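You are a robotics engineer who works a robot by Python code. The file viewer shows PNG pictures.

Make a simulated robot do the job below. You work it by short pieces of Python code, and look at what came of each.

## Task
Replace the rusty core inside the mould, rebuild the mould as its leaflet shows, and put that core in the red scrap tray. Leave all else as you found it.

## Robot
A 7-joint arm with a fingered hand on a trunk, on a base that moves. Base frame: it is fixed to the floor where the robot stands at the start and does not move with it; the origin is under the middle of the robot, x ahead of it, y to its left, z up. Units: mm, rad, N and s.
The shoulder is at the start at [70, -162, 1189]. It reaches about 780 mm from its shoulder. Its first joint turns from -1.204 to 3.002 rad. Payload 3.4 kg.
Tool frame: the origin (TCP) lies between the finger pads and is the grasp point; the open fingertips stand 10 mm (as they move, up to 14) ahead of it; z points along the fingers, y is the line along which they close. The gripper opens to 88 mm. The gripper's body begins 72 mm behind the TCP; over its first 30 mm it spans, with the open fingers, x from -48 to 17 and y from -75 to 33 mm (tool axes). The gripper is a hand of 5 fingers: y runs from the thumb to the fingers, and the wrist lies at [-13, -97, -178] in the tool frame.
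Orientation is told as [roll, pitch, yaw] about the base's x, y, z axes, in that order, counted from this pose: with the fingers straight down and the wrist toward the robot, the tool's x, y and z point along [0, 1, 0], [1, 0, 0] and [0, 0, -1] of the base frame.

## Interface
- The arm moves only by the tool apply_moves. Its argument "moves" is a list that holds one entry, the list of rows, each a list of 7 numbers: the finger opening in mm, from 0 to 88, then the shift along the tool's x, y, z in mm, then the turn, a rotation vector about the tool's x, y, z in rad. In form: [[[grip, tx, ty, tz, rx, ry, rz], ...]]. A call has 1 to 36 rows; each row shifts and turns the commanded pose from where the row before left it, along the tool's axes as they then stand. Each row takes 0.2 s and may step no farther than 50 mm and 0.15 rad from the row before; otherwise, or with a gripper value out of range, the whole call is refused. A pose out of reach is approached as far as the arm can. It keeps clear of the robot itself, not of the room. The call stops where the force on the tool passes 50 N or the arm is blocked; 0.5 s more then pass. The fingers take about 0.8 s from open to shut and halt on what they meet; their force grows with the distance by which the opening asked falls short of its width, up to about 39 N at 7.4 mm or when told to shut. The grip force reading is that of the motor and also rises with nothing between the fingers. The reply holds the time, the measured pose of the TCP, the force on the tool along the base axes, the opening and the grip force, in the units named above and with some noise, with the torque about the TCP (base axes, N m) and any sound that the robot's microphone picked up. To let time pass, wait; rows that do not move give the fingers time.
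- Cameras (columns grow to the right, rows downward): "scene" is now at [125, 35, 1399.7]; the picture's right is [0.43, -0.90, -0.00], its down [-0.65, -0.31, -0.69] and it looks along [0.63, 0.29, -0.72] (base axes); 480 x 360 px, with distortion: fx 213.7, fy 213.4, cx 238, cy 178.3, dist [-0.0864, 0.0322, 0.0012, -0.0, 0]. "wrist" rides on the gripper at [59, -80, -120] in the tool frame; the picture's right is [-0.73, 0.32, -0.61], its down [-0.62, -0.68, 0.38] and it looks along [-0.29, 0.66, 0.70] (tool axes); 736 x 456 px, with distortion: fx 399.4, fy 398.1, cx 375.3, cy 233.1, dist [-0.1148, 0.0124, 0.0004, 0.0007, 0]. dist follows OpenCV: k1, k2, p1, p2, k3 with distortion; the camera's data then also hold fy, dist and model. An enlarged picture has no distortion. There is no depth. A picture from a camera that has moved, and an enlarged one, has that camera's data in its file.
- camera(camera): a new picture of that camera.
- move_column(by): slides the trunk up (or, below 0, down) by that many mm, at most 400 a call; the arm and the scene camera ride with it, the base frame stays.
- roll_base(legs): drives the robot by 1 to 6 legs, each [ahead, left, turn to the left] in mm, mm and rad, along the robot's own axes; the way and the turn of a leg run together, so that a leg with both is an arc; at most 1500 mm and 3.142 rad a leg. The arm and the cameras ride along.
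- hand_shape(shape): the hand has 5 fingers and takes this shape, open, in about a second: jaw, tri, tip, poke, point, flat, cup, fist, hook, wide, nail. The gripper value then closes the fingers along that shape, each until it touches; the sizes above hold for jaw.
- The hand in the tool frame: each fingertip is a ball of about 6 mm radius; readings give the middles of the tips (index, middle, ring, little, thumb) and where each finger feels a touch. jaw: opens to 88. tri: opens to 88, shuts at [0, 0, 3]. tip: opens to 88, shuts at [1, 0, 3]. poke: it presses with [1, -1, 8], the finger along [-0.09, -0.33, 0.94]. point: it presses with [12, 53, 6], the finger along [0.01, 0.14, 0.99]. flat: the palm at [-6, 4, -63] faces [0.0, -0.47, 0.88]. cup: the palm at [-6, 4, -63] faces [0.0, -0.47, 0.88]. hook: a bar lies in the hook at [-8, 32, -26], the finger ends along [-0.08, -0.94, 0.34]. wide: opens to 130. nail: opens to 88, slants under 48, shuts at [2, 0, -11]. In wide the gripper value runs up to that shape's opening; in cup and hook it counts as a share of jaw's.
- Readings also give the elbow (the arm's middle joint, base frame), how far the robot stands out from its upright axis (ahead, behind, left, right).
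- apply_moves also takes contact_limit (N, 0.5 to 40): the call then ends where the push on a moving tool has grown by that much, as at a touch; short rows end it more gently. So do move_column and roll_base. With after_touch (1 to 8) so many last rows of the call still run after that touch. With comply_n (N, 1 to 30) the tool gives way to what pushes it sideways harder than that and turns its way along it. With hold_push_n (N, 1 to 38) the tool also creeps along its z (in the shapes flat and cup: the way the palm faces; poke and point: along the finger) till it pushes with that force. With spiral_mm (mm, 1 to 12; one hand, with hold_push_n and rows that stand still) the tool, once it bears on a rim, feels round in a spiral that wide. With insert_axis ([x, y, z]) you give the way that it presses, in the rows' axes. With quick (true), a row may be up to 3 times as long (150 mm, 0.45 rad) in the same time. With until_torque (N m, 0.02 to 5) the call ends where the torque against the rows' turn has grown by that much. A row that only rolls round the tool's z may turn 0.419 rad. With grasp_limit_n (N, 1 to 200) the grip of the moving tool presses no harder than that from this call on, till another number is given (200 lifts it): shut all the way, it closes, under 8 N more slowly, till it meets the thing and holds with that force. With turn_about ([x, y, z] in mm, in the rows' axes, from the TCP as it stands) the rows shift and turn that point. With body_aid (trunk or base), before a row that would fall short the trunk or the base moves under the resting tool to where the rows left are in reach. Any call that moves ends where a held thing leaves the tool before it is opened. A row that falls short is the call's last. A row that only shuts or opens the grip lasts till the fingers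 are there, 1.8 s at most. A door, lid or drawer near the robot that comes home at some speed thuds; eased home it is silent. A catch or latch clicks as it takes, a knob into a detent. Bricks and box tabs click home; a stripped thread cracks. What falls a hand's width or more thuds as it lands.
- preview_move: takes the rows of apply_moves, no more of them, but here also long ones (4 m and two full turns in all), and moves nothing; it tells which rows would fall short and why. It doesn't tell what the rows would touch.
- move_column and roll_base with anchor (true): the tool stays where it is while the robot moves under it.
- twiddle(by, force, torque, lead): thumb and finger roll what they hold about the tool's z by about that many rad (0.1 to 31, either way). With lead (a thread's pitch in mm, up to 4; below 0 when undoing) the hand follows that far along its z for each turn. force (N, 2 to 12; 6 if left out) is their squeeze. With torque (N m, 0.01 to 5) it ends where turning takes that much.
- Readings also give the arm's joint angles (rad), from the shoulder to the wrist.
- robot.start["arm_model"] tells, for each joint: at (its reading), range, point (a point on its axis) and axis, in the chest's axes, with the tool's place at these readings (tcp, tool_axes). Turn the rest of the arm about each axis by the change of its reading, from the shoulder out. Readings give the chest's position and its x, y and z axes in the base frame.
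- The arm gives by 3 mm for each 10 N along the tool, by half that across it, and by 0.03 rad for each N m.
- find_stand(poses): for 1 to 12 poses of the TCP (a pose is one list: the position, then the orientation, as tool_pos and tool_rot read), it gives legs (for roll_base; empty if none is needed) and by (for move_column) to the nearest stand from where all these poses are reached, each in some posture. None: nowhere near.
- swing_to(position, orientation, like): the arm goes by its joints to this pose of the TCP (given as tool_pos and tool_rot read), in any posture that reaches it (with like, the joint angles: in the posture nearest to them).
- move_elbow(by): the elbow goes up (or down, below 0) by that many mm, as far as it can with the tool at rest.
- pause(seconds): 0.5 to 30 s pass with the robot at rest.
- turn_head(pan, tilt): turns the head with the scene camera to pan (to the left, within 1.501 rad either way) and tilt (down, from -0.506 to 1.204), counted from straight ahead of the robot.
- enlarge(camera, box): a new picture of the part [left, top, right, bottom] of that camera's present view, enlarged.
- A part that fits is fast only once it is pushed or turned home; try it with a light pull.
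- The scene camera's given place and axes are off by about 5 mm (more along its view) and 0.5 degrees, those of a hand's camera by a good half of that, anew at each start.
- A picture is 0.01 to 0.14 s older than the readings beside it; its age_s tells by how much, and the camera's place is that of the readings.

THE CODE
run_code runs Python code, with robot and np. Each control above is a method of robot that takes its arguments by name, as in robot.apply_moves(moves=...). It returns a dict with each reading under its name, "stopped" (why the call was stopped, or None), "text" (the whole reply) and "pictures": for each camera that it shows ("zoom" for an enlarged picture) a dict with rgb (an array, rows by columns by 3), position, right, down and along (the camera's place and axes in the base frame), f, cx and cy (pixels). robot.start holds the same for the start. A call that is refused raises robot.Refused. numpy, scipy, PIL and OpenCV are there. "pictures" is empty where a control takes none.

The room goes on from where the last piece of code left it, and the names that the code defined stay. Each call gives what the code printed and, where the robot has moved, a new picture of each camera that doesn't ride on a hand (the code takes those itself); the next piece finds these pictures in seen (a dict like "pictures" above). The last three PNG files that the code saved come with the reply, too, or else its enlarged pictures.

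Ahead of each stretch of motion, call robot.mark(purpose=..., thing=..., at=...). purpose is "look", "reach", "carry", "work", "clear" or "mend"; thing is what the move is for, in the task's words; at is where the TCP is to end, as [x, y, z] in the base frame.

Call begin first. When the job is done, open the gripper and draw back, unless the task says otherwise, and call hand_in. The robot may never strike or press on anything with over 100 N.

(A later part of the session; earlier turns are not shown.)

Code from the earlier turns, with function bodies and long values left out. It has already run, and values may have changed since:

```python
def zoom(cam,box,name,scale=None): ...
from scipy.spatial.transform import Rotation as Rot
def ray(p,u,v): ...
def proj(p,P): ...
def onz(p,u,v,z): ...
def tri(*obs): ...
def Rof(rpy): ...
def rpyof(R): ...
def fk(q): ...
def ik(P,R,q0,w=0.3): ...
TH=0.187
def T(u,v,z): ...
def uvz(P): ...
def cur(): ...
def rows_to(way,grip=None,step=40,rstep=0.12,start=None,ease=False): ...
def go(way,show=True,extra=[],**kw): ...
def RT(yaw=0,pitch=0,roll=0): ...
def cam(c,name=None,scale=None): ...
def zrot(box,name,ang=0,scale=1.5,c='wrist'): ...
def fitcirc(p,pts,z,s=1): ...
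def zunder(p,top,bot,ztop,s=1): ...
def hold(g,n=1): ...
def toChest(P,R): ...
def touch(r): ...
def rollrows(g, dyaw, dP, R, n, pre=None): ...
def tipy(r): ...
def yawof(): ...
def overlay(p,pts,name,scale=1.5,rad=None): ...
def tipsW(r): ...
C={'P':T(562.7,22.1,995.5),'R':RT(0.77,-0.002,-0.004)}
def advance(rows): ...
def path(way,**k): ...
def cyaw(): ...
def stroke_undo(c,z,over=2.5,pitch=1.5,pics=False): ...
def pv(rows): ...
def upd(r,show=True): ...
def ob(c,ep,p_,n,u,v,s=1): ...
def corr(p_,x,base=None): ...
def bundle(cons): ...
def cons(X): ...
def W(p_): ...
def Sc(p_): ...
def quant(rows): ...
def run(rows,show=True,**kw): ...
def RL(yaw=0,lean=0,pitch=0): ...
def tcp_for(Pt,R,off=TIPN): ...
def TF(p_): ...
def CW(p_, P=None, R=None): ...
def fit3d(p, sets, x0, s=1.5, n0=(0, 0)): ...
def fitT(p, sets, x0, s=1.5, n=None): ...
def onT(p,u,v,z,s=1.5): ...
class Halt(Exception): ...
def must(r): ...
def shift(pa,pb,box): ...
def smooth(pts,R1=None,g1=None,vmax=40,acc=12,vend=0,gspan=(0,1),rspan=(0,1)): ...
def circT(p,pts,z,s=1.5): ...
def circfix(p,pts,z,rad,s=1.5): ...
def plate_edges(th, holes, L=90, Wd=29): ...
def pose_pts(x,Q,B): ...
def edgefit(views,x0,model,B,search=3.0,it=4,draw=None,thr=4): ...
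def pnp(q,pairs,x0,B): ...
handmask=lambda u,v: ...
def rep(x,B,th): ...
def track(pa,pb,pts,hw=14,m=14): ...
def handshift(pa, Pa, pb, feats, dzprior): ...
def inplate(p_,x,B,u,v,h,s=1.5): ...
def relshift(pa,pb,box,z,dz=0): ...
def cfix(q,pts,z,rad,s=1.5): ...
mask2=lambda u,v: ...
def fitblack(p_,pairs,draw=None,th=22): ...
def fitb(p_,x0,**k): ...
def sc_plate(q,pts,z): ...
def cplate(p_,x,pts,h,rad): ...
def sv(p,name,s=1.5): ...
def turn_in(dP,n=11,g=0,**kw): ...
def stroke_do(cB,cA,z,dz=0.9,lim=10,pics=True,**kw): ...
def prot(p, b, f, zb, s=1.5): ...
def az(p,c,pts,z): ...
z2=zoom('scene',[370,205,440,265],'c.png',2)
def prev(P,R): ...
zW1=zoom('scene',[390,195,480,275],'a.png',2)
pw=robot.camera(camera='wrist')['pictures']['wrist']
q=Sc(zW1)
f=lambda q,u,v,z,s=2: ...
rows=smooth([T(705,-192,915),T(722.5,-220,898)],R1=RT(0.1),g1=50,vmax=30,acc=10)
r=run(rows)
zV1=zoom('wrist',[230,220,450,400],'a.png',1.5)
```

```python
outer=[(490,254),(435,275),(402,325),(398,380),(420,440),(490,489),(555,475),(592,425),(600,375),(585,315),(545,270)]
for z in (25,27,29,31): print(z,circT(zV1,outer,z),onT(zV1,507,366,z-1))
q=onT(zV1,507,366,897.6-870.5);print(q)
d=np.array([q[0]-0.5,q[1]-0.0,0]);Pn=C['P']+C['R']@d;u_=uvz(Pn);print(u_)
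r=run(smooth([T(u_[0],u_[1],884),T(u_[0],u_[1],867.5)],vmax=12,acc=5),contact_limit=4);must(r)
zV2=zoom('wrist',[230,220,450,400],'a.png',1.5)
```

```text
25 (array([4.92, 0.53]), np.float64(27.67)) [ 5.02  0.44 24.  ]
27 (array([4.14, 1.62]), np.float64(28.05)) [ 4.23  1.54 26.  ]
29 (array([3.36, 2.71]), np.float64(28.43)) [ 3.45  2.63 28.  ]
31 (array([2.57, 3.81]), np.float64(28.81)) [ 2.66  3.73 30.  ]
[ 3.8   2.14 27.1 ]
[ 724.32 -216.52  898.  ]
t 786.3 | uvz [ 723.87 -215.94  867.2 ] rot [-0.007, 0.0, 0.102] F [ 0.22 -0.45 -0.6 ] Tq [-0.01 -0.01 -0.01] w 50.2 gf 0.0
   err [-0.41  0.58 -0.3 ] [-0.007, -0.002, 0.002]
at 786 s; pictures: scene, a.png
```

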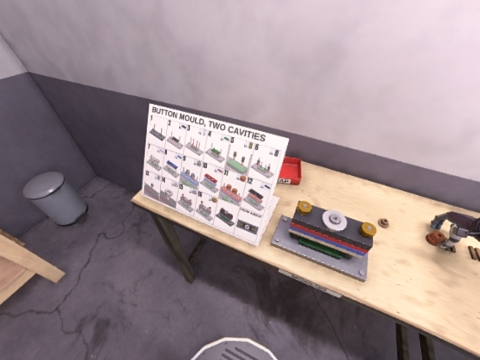

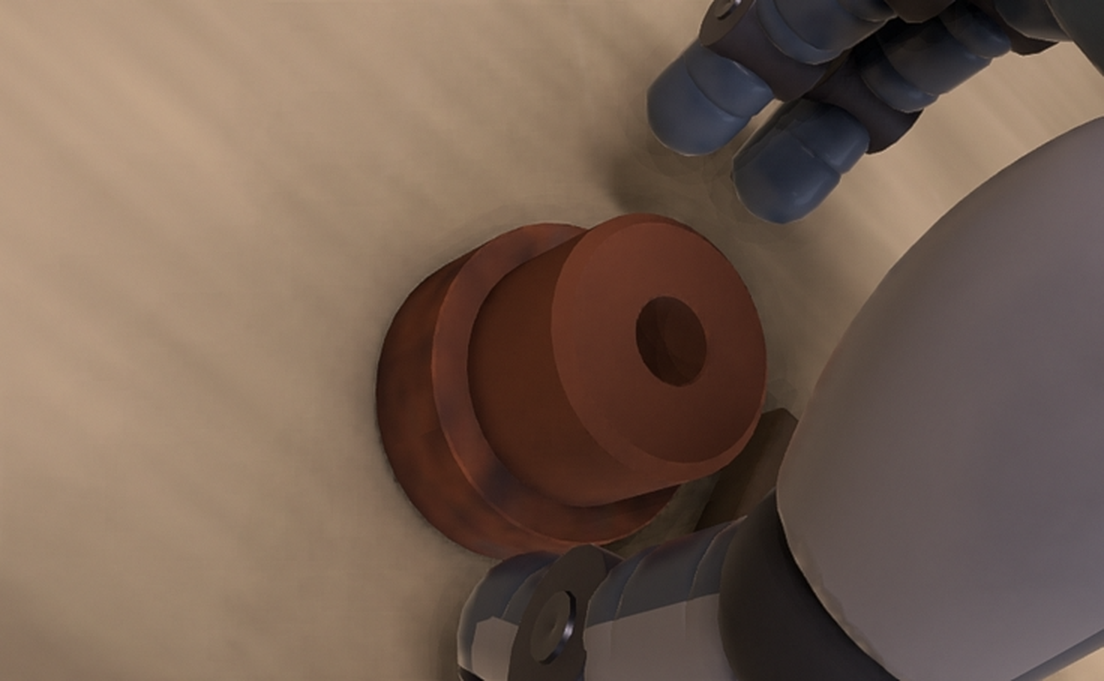

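```python
r=run(hold(0),grasp_limit_n=12);must(r)
assert r.get('touch') and r['touch'][4] and (r['touch'][0] or r['touch'][1])
robot.mark(purpose='carry',thing='rusty core into the red scrap tray',at=T(809,262,873).tolist())
r=run(smooth([T(724,-216,885),T(720,-195,935)],vmax=25,acc=7));must(r)
zV3=zoom('wrist',[230,220,450,400],'a.png',1.5)
print(r['text'])
```

```text
t 788.1 | uvz [ 723.62 -215.69  867.3 ] rot [-0.007, 0.002, 0.102] F [-0.65  0.33 -0.8 ] Tq [-0.01 -0.01  0.01] w 20.7 gf 8.1
   > mean force: [-0.04, -0.04, 0.25]
   > touch: [[6.6, 11.5, 4.0], [-5.9, 10.8, 2.8], -, -, [1.3, -15.2, 1.9]]
   err [-0.67  0.83 -0.2 ] [-0.007, -0.0, 0.002]
t 789.8 | uvz [ 718.96 -194.56  934.4 ] rot [-0.008, 0.0, 0.101] F [ 0.12 -0.43 -1.6 ] Tq [-0.01  0.    0.  ] w 19.1 gf 11.8
   > touch: [[6.4, 12.9, 4.2], [-6.1, 11.4, 3.4], -, -, [1.6, -13.7, 3.9]]
   err [-1.05  0.48 -0.6 ] [-0.008, -0.002, 0.001]
time_s: 789.8
tool_pos: [742.6, -57.5, 934.4]
tool_rot: [-0.008, 0.0, 0.288]
contact_force: [0.2, -0.4, -1.6]
torque: [-0.01, 0.0, 0.0]
width: 19.1
gripper_force: 11.8
shape: tri
fingertips: [[7.7, 15.0, 4.1], [-8.5, 13.5, 2.8], [-21.8, -4.2, -54.6], [-30.8, -5.7, -59.4], [0.3, -18.1, 2.5]]
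touch: [[6.4, 12.9, 4.2], [-6.1, 11.4, 3.4], -, -, [1.6, -13.7, 3.9]]
joint angles: [1.606, 0.976, -1.885, 1.283, -1.669, 0.679, -2.831]
elbow: [412.4, -187.4, 1182.2]
joints allow a turn about the tool's z of: [1.745, 0.0]
trunk travel left (down, up): [-675.0, 265.0]
robot x, y, heading: [79.1, 156.6, 0.193]
stands out: [661.0, 261.0, 261.0, 472.0]
chest position: [77.1, 155.0, 1182.6]
chest axes: [[0.9811, 0.1937, -0.0012], [-0.1937, 0.9811, 0.0023], [0.0016, -0.002, 1.0]]
head pan, tilt: [0.44, 0.805]
at 790 s; pictures: scene, a.png
```

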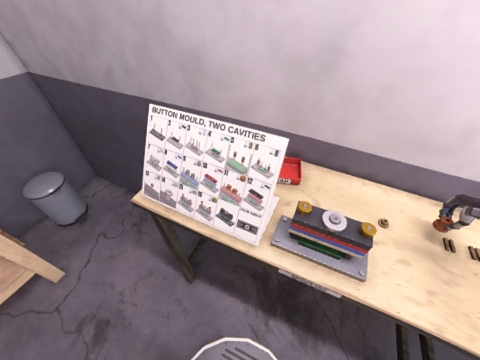

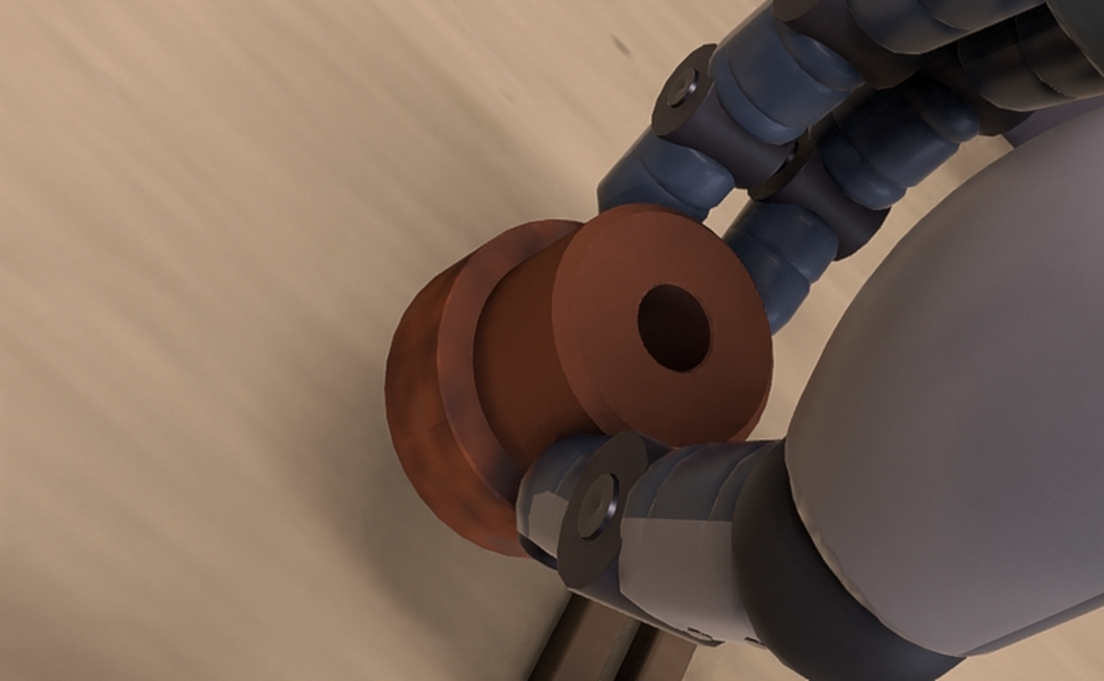

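```python
cen=np.array([79.1,156.6,0])
def prev_turn(dth,P,R,ahead=0):
    Rz=Rot.from_rotvec([0,0,-dth]).as_matrix()
    P2=cen+Rz@(P-cen-ahead*np.array([np.cos(.193),np.sin(.193),0]));R2=Rz@R
    rv=Rot.from_matrix(C['R'].T@R2).as_rotvec();d=C['R'].T@(P2-C['P'])
    return robot.preview_move(moves=[[[0]+[float(x) for x in d]+[float(x) for x in rv]]])['text'].split('\n')[0][:200]
for dth in (0.35,0.45):
    for yaw in (0.4,0.55,0.7,0.85):
        print(dth,yaw,prev_turn(dth,T(809,262,868),RT(yaw)))
```

```text
0.35 0.4 every row is in reach
0.35 0.55 every row is in reach
0.35 0.7 would fall short: row 1 (row 1: joint 7 at its end (1 is at the shoulder); short by 32.0 mm and 0.035 rad; another posture of the arm reaches the last pose; with body_aid the robot looks for a place f
0.35 0.85 would fall short: row 1 (row 1: joint 7 at its end (1 is at the shoulder); short by 109.0 mm and 0.192 rad; another posture of the arm reaches the last pose; with body_aid the robot looks for a place 
0.45 0.4 every row is in reach
0.45 0.55 every row is in reach
0.45 0.7 every row is in reach
0.45 0.85 would fall short: row 1 (row 1: joint 7 at its end (1 is at the shoulder); short by 80.0 mm and 0.14 rad; another posture of the arm reaches the last pose; with body_aid the robot looks for a place fr
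at 790 s; pictures: scene
```

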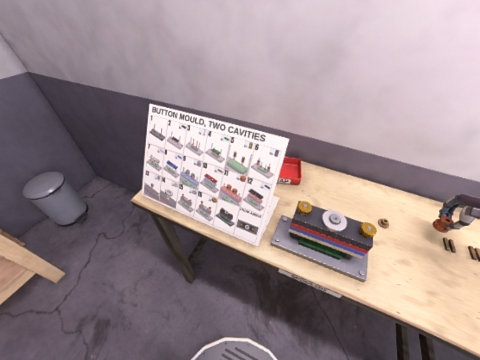

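```python
r=robot.roll_base(legs=[[0,0,0.45]]);upd(r);print(r['text'])
must(r)
C['P']=np.array(r['tool_pos'],float);C['R']=RT(r['tool_rot'][2]-TH)
pw=robot.camera(camera='wrist')['pictures']['wrist'];sv(pw,'a.png',1.5)
```

```text
t 791.6 | uvz [803.06  96.59 935.2 ] rot [-0.008, -0.001, 0.539] F [ 0.72  0.07 -2.  ] Tq [0.   0.01 0.04] w 19.1 gf 11.9
   > touch: [[5.8, 12.6, 4.2], [-6.4, 11.0, 3.1], -, -, [1.5, -14.6, 3.3]]
time_s: 791.6
tool_pos: [771.1, 244.2, 935.2]
tool_rot: [-0.008, -0.001, 0.726]
contact_force: [0.7, 0.2, -2.0]
torque: [0.0, 0.01, 0.04]
width: 19.1
gripper_force: 11.9
shape: tri
fingertips: [[7.7, 15.0, 4.1], [-8.5, 13.5, 2.8], [-21.8, -4.2, -54.6], [-30.8, -5.7, -59.4], [0.3, -18.1, 2.5]]
touch: [[5.8, 12.6, 4.2], [-6.4, 11.0, 3.1], -, -, [1.5, -14.6, 3.3]]
joint angles: [1.606, 0.976, -1.885, 1.283, -1.669, 0.679, -2.833]
elbow: [527.7, -9.7, 1179.9]
trunk travel left (down, up): [-669.0, 271.0]
robot x, y, heading: [78.0, 160.4, 0.632]
stands out: [660.0, 261.0, 261.0, 472.0]
chest position: [78.6, 154.7, 1182.7]
chest axes: [[0.8077, 0.5896, -0.0009], [-0.5896, 0.8077, 0.0025], [0.0022, -0.0015, 1.0]]
head pan, tilt: [0.44, 0.805]
at 792 s; pictures: scene, a.png
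```

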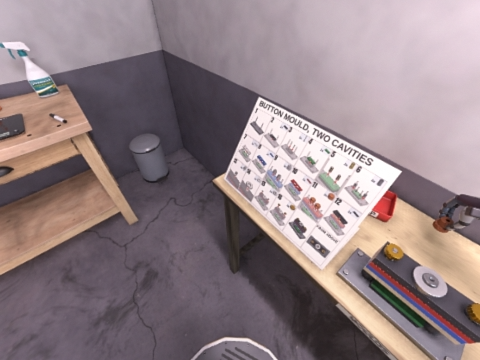

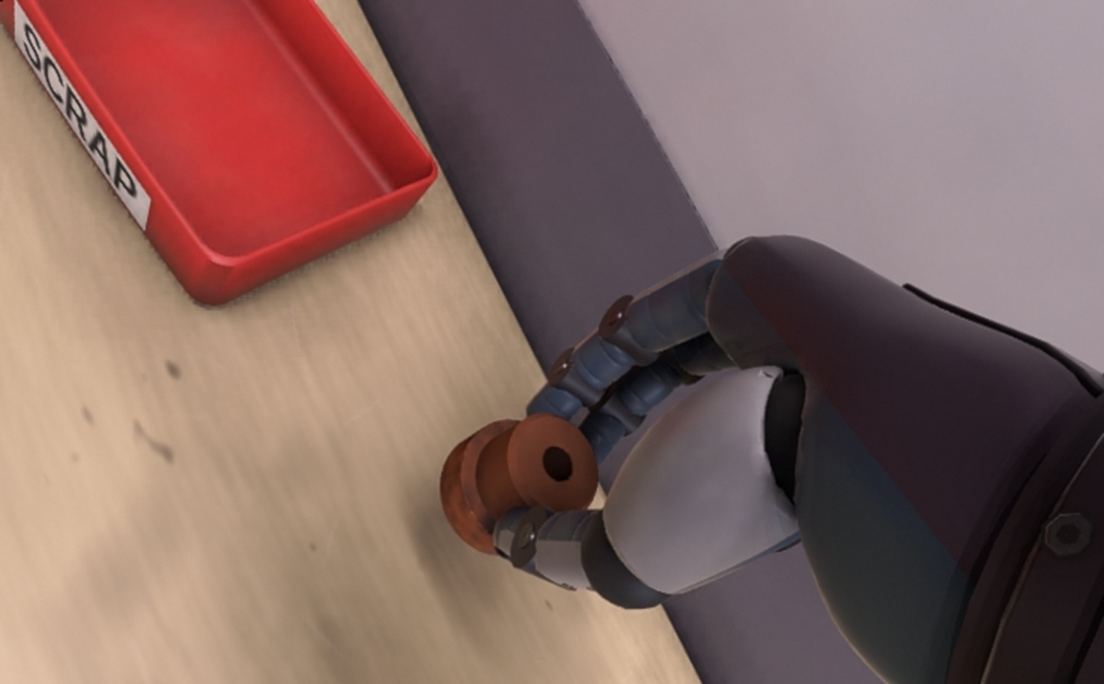

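```python
q=W(pw)
g=lambda u,v,z:np.round(uvz(onz(q,(u-.25)/1.5,(v-.25)/1.5,z)),1)
for n,(u,v,z) in dict(near_rim=(220,264,872),far_rim=(438,170,872),near_edge=(100,112,872),near_edge2=(30,10,872),far_edge=(322,5,872),near_bot=(208,304,842),far_bot=(412,210,842),floor=(230,140,845)).items(): print(n,g(u,v,z))
rows=smooth([T(806,200,932),T(810,250,917),T(810,258,897)],R1=RT(0.62),vmax=30,acc=8)
print(len(rows));pv(rows)
zX=zoom('scene',[340,150,440,235],'b.png',2)
qs=Sc(zX)
```

```text
near_rim [768.4 198.8 872. ]
far_rim [871.5 226.3 872. ]
near_edge [749.6 260.1 872. ]
near_edge2 [737.5 304.7 872. ]
far_edge [852.8 317.9 872. ]
near_bot [769.8 198.7 842. ]
far_bot [872.7 224.5 842. ]
floor [800.8 265.9 845. ]
9
every row is in reach
at 792 s; pictures: scene, b.png
```

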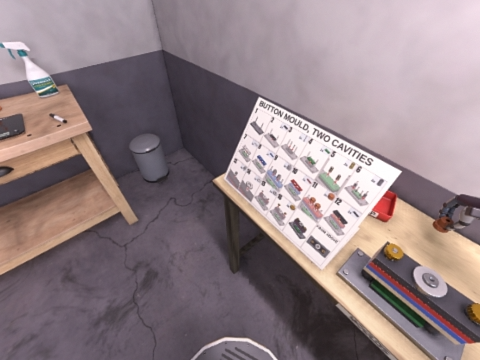

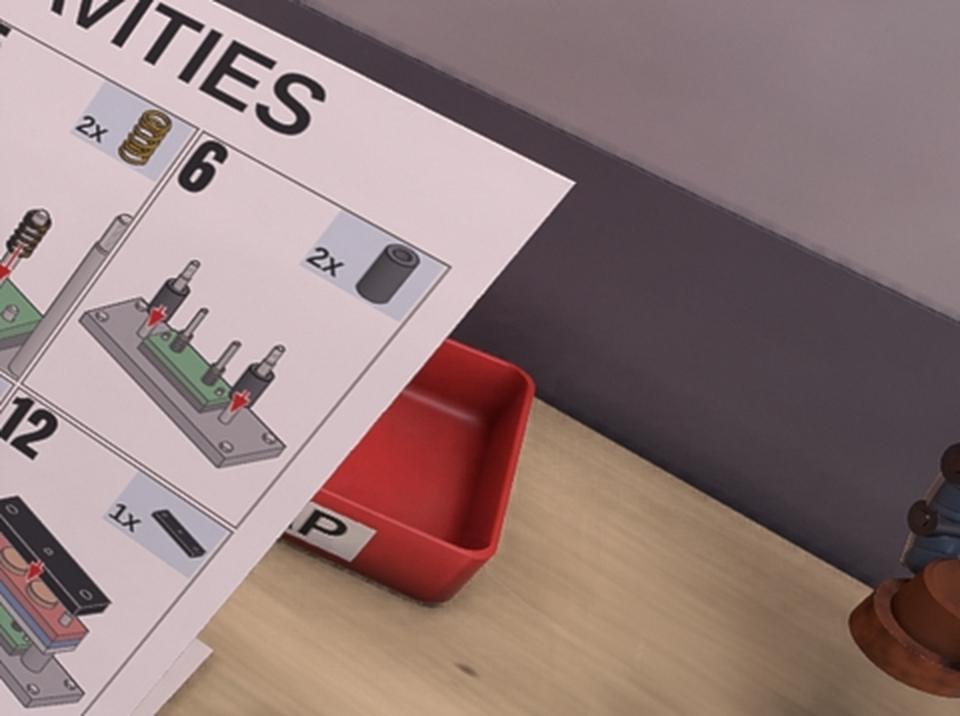

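```python
rows=smooth([T(805,200,933),T(807,251,918),T(807,259,890)],R1=RT(0.62),vmax=28,acc=8)
assert pv(rows)
r=run(rows);must(r)
pw=robot.camera(camera='wrist')['pictures']['wrist'];sv(pw,'a.png',1.5)
zX2=zoom('scene',[350,140,470,245],'b.png',2)
print(uvz(np.array(r['elbow'])),r['joint angles'])
```

```text
every row is in reach
t 794.1 | uvz [808.31 259.35 890.4 ] rot [-0.008, 0.003, 0.615] F [ 0.06 -0.22 -1.7 ] Tq [-0.   -0.02  0.01] w 17.7 gf 12.2
   > touch: [[7.4, 11.4, 4.1], [-5.0, 10.8, 2.9], -, -, [1.0, -15.1, 3.1]]
   err [1.29 0.34 0.4 ] [-0.008, -0.004, -0.005]
[ 546.81   29.46 1147.3 ] [1.463, 0.511, -1.848, 0.909, -1.674, 0.632, -2.782]
at 794 s; pictures: scene, a.png, b.png
```

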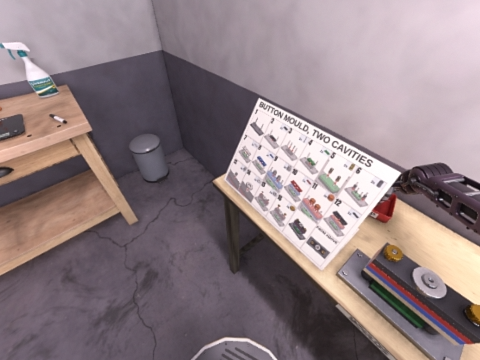

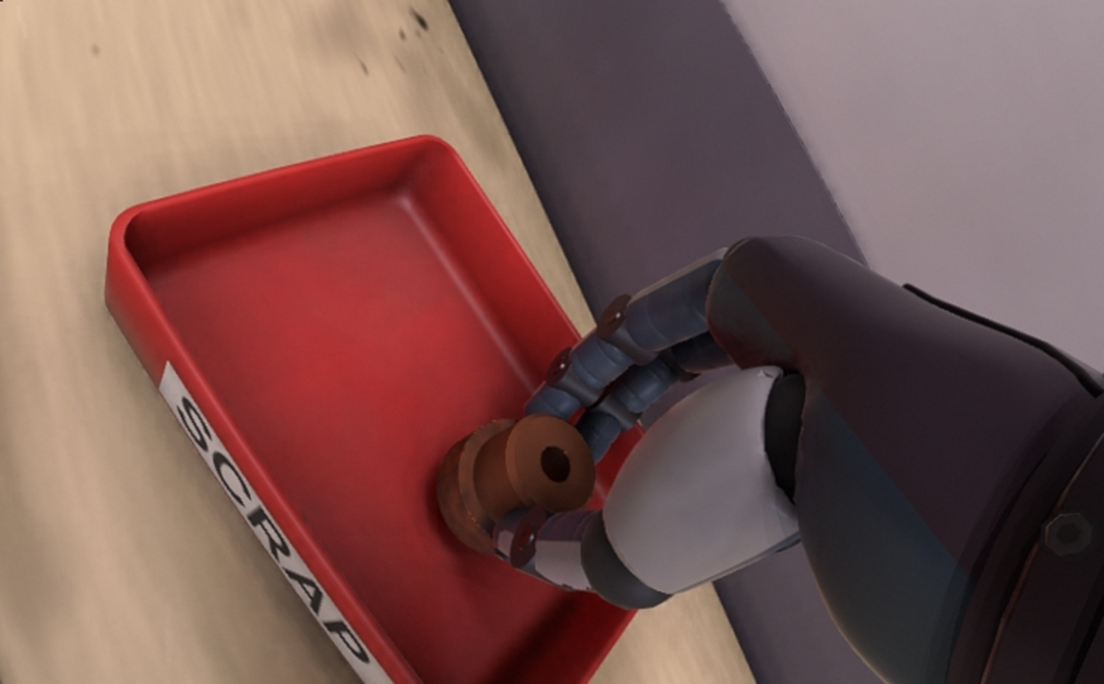

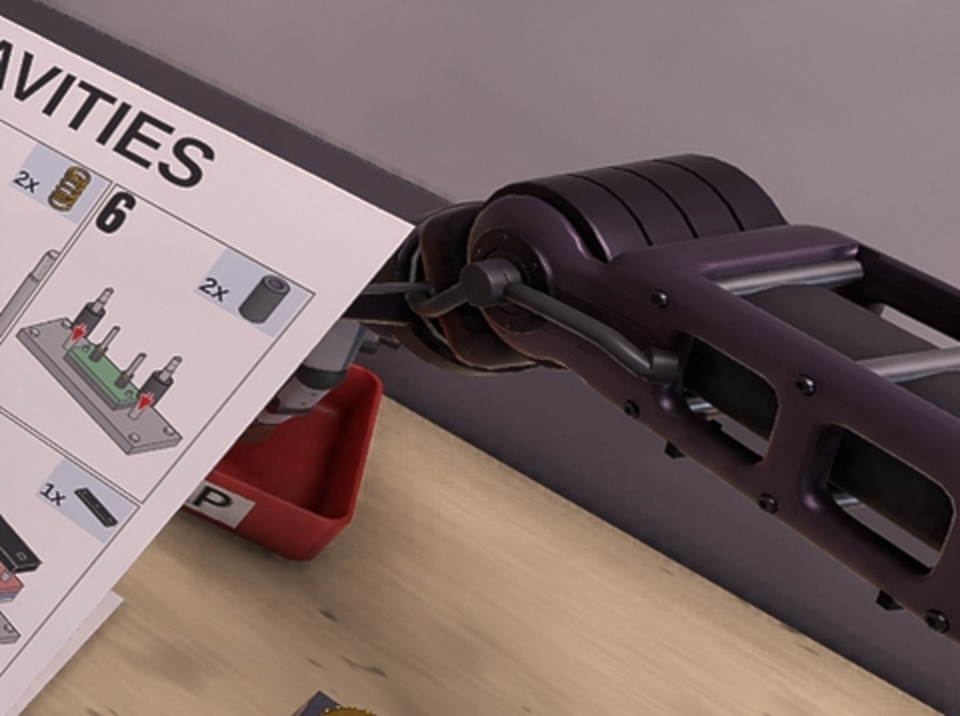

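```python
r=run(path([(T(807,259,876),None,0,5),(T(807,259,864),None,0,2.5)]),contact_limit=2.5)
zX3=zoom('wrist',[230,220,450,400],'a.png',1.5)
print(r['stopped'])
```

```text
t 796.0 | uvz [807.95 257.99 871.8 ] rot [-0.006, 0.003, 0.615] F [-0.04  0.31 -0.8 ] Tq [0.02 0.02 0.01] w 18.9 gf 12.7
   > touch: [[7.3, 11.5, 3.5], [-4.4, 10.9, 3.4], -, -, [2.0, -15.2, 2.6]]
   > stopped in row 7: the force on the tool changed by as much as was asked; the commanded pose now lies on the row's line, as far along as the tool got
   C [807.02 259.01 871.8 ]
stopped in row 7: the force on the tool changed by as much as was asked; the commanded pose now lies on the row's line, as far along as the tool got
at 796 s; pictures: scene, a.png
```

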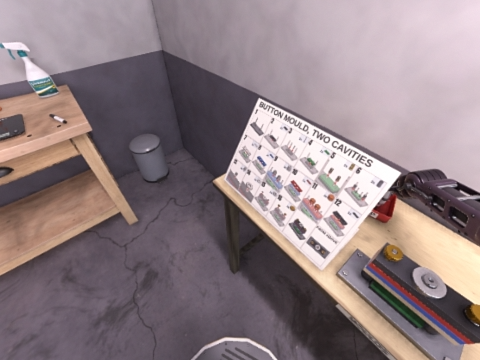

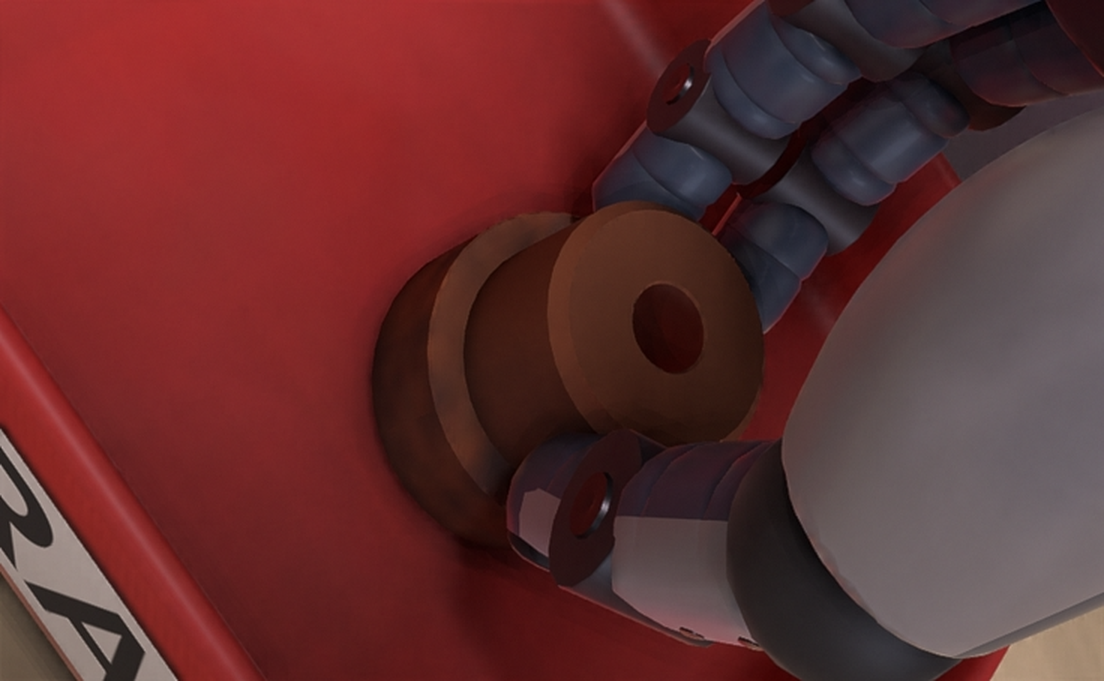

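```python
robot.mark(purpose='clear',thing='rusty core',at=T(745,40,1040).tolist())
r=run(hold(46,1),False);must(r)
rows=smooth([T(807,259,895),T(803,240,935),T(775,130,1000),T(745,40,1040)],R1=RT(0.45),g1=88,vmax=40,acc=8,gspan=(0.25,0.9),rspan=(0.2,1))
assert pv(rows)
r=run(rows);must(r)
pw=robot.camera(camera='wrist')['pictures']['wrist'];sv(pw,'a.png',1.5)
zY=zoom('scene',[330,215,480,345],'b.png',2)
zY2=zoom('scene',[355,180,415,232],'c.png',2)
```

```text
every row is in reach
t 800.5 | uvz [ 743.24   39.71 1040.9 ] rot [-0.009, -0.003, 0.452] F [-0.44 -0.73 -0.6 ] Tq [0.03 0.   0.02] w 83.0 gf 0.0
   err [-1.74 -0.26  0.9 ] [-0.005, -0.008, 0.002]
at 801 s; pictures: scene, a.png, b.png, c.png
```

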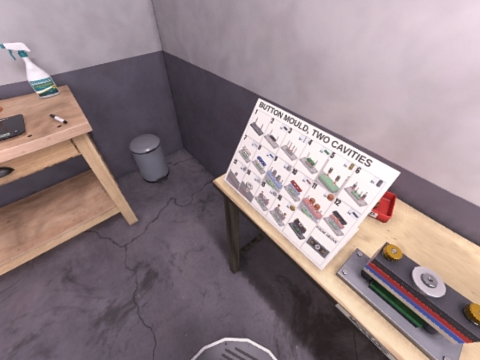

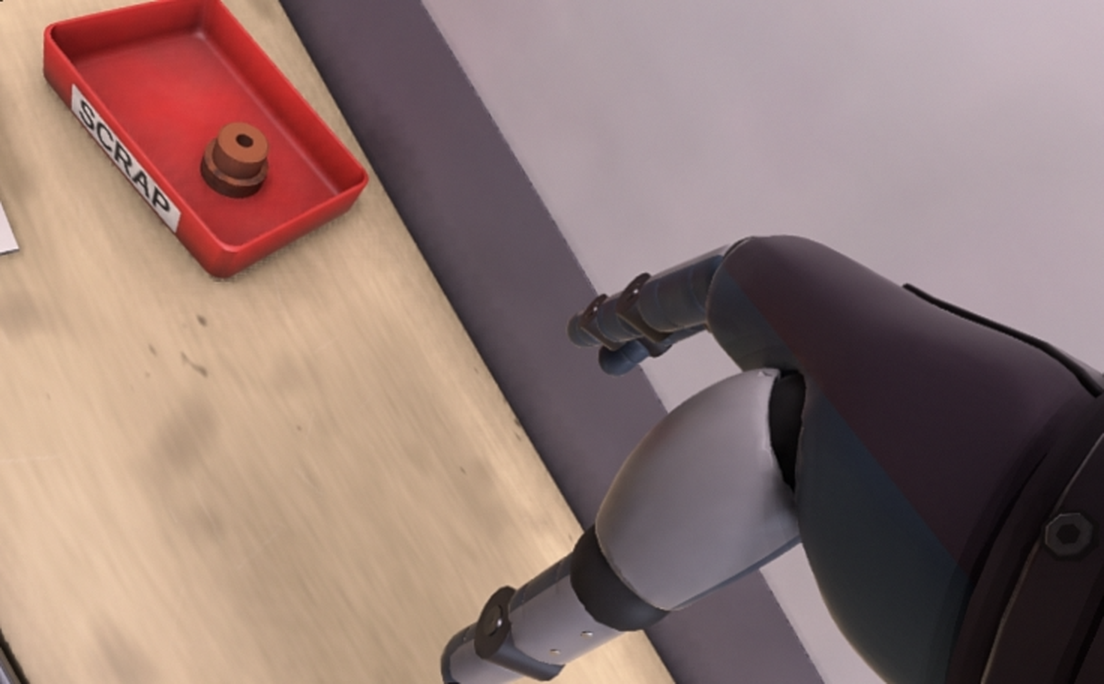

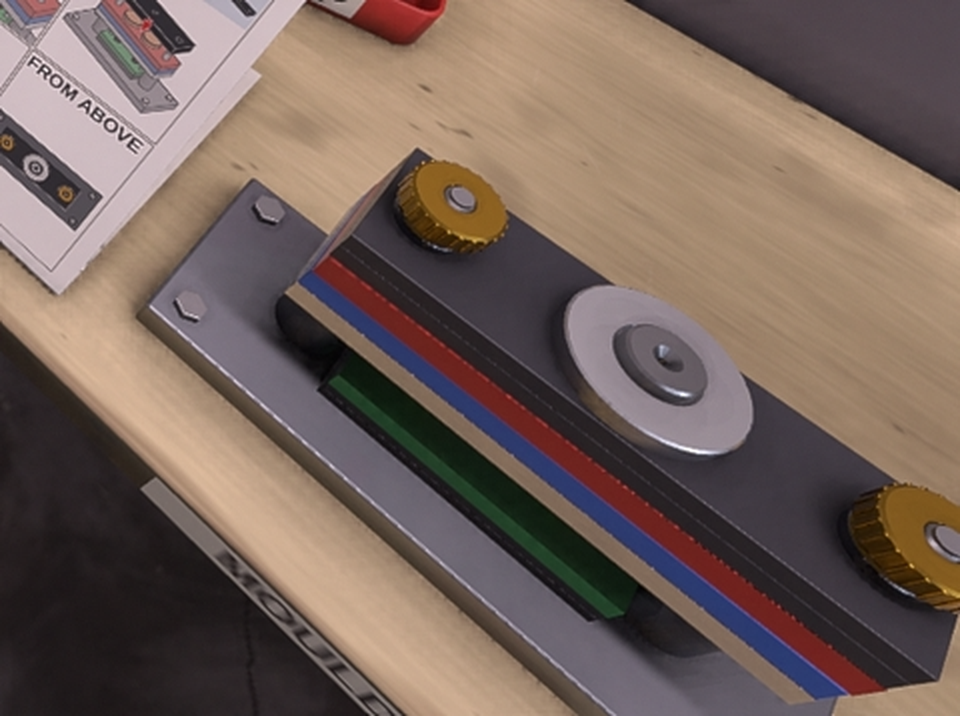

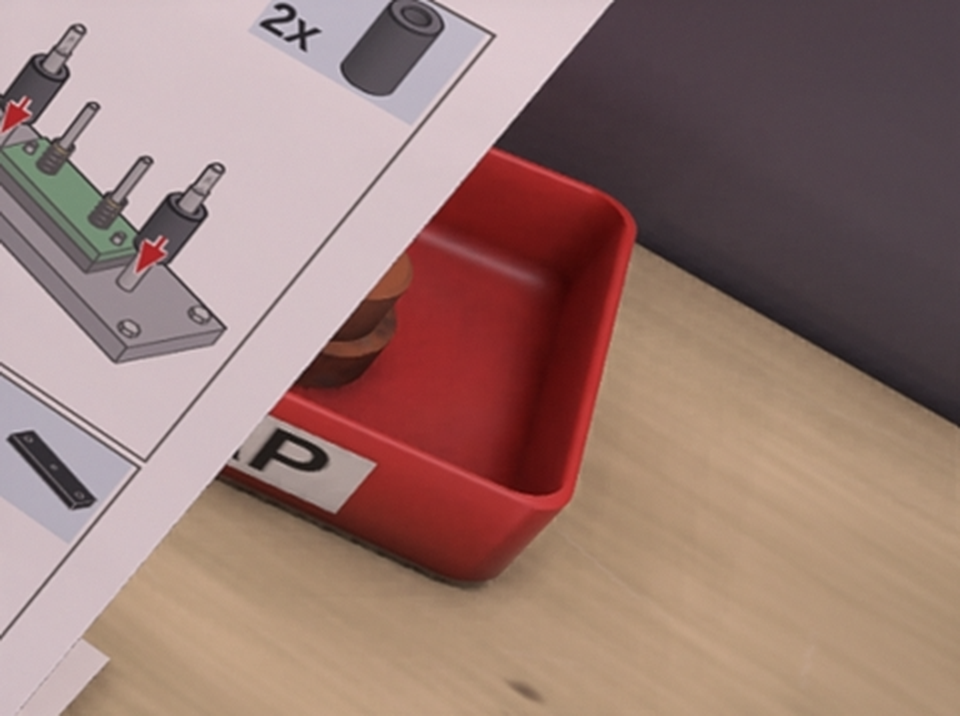

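Request:
hand_in()

```text
Handed in.
```

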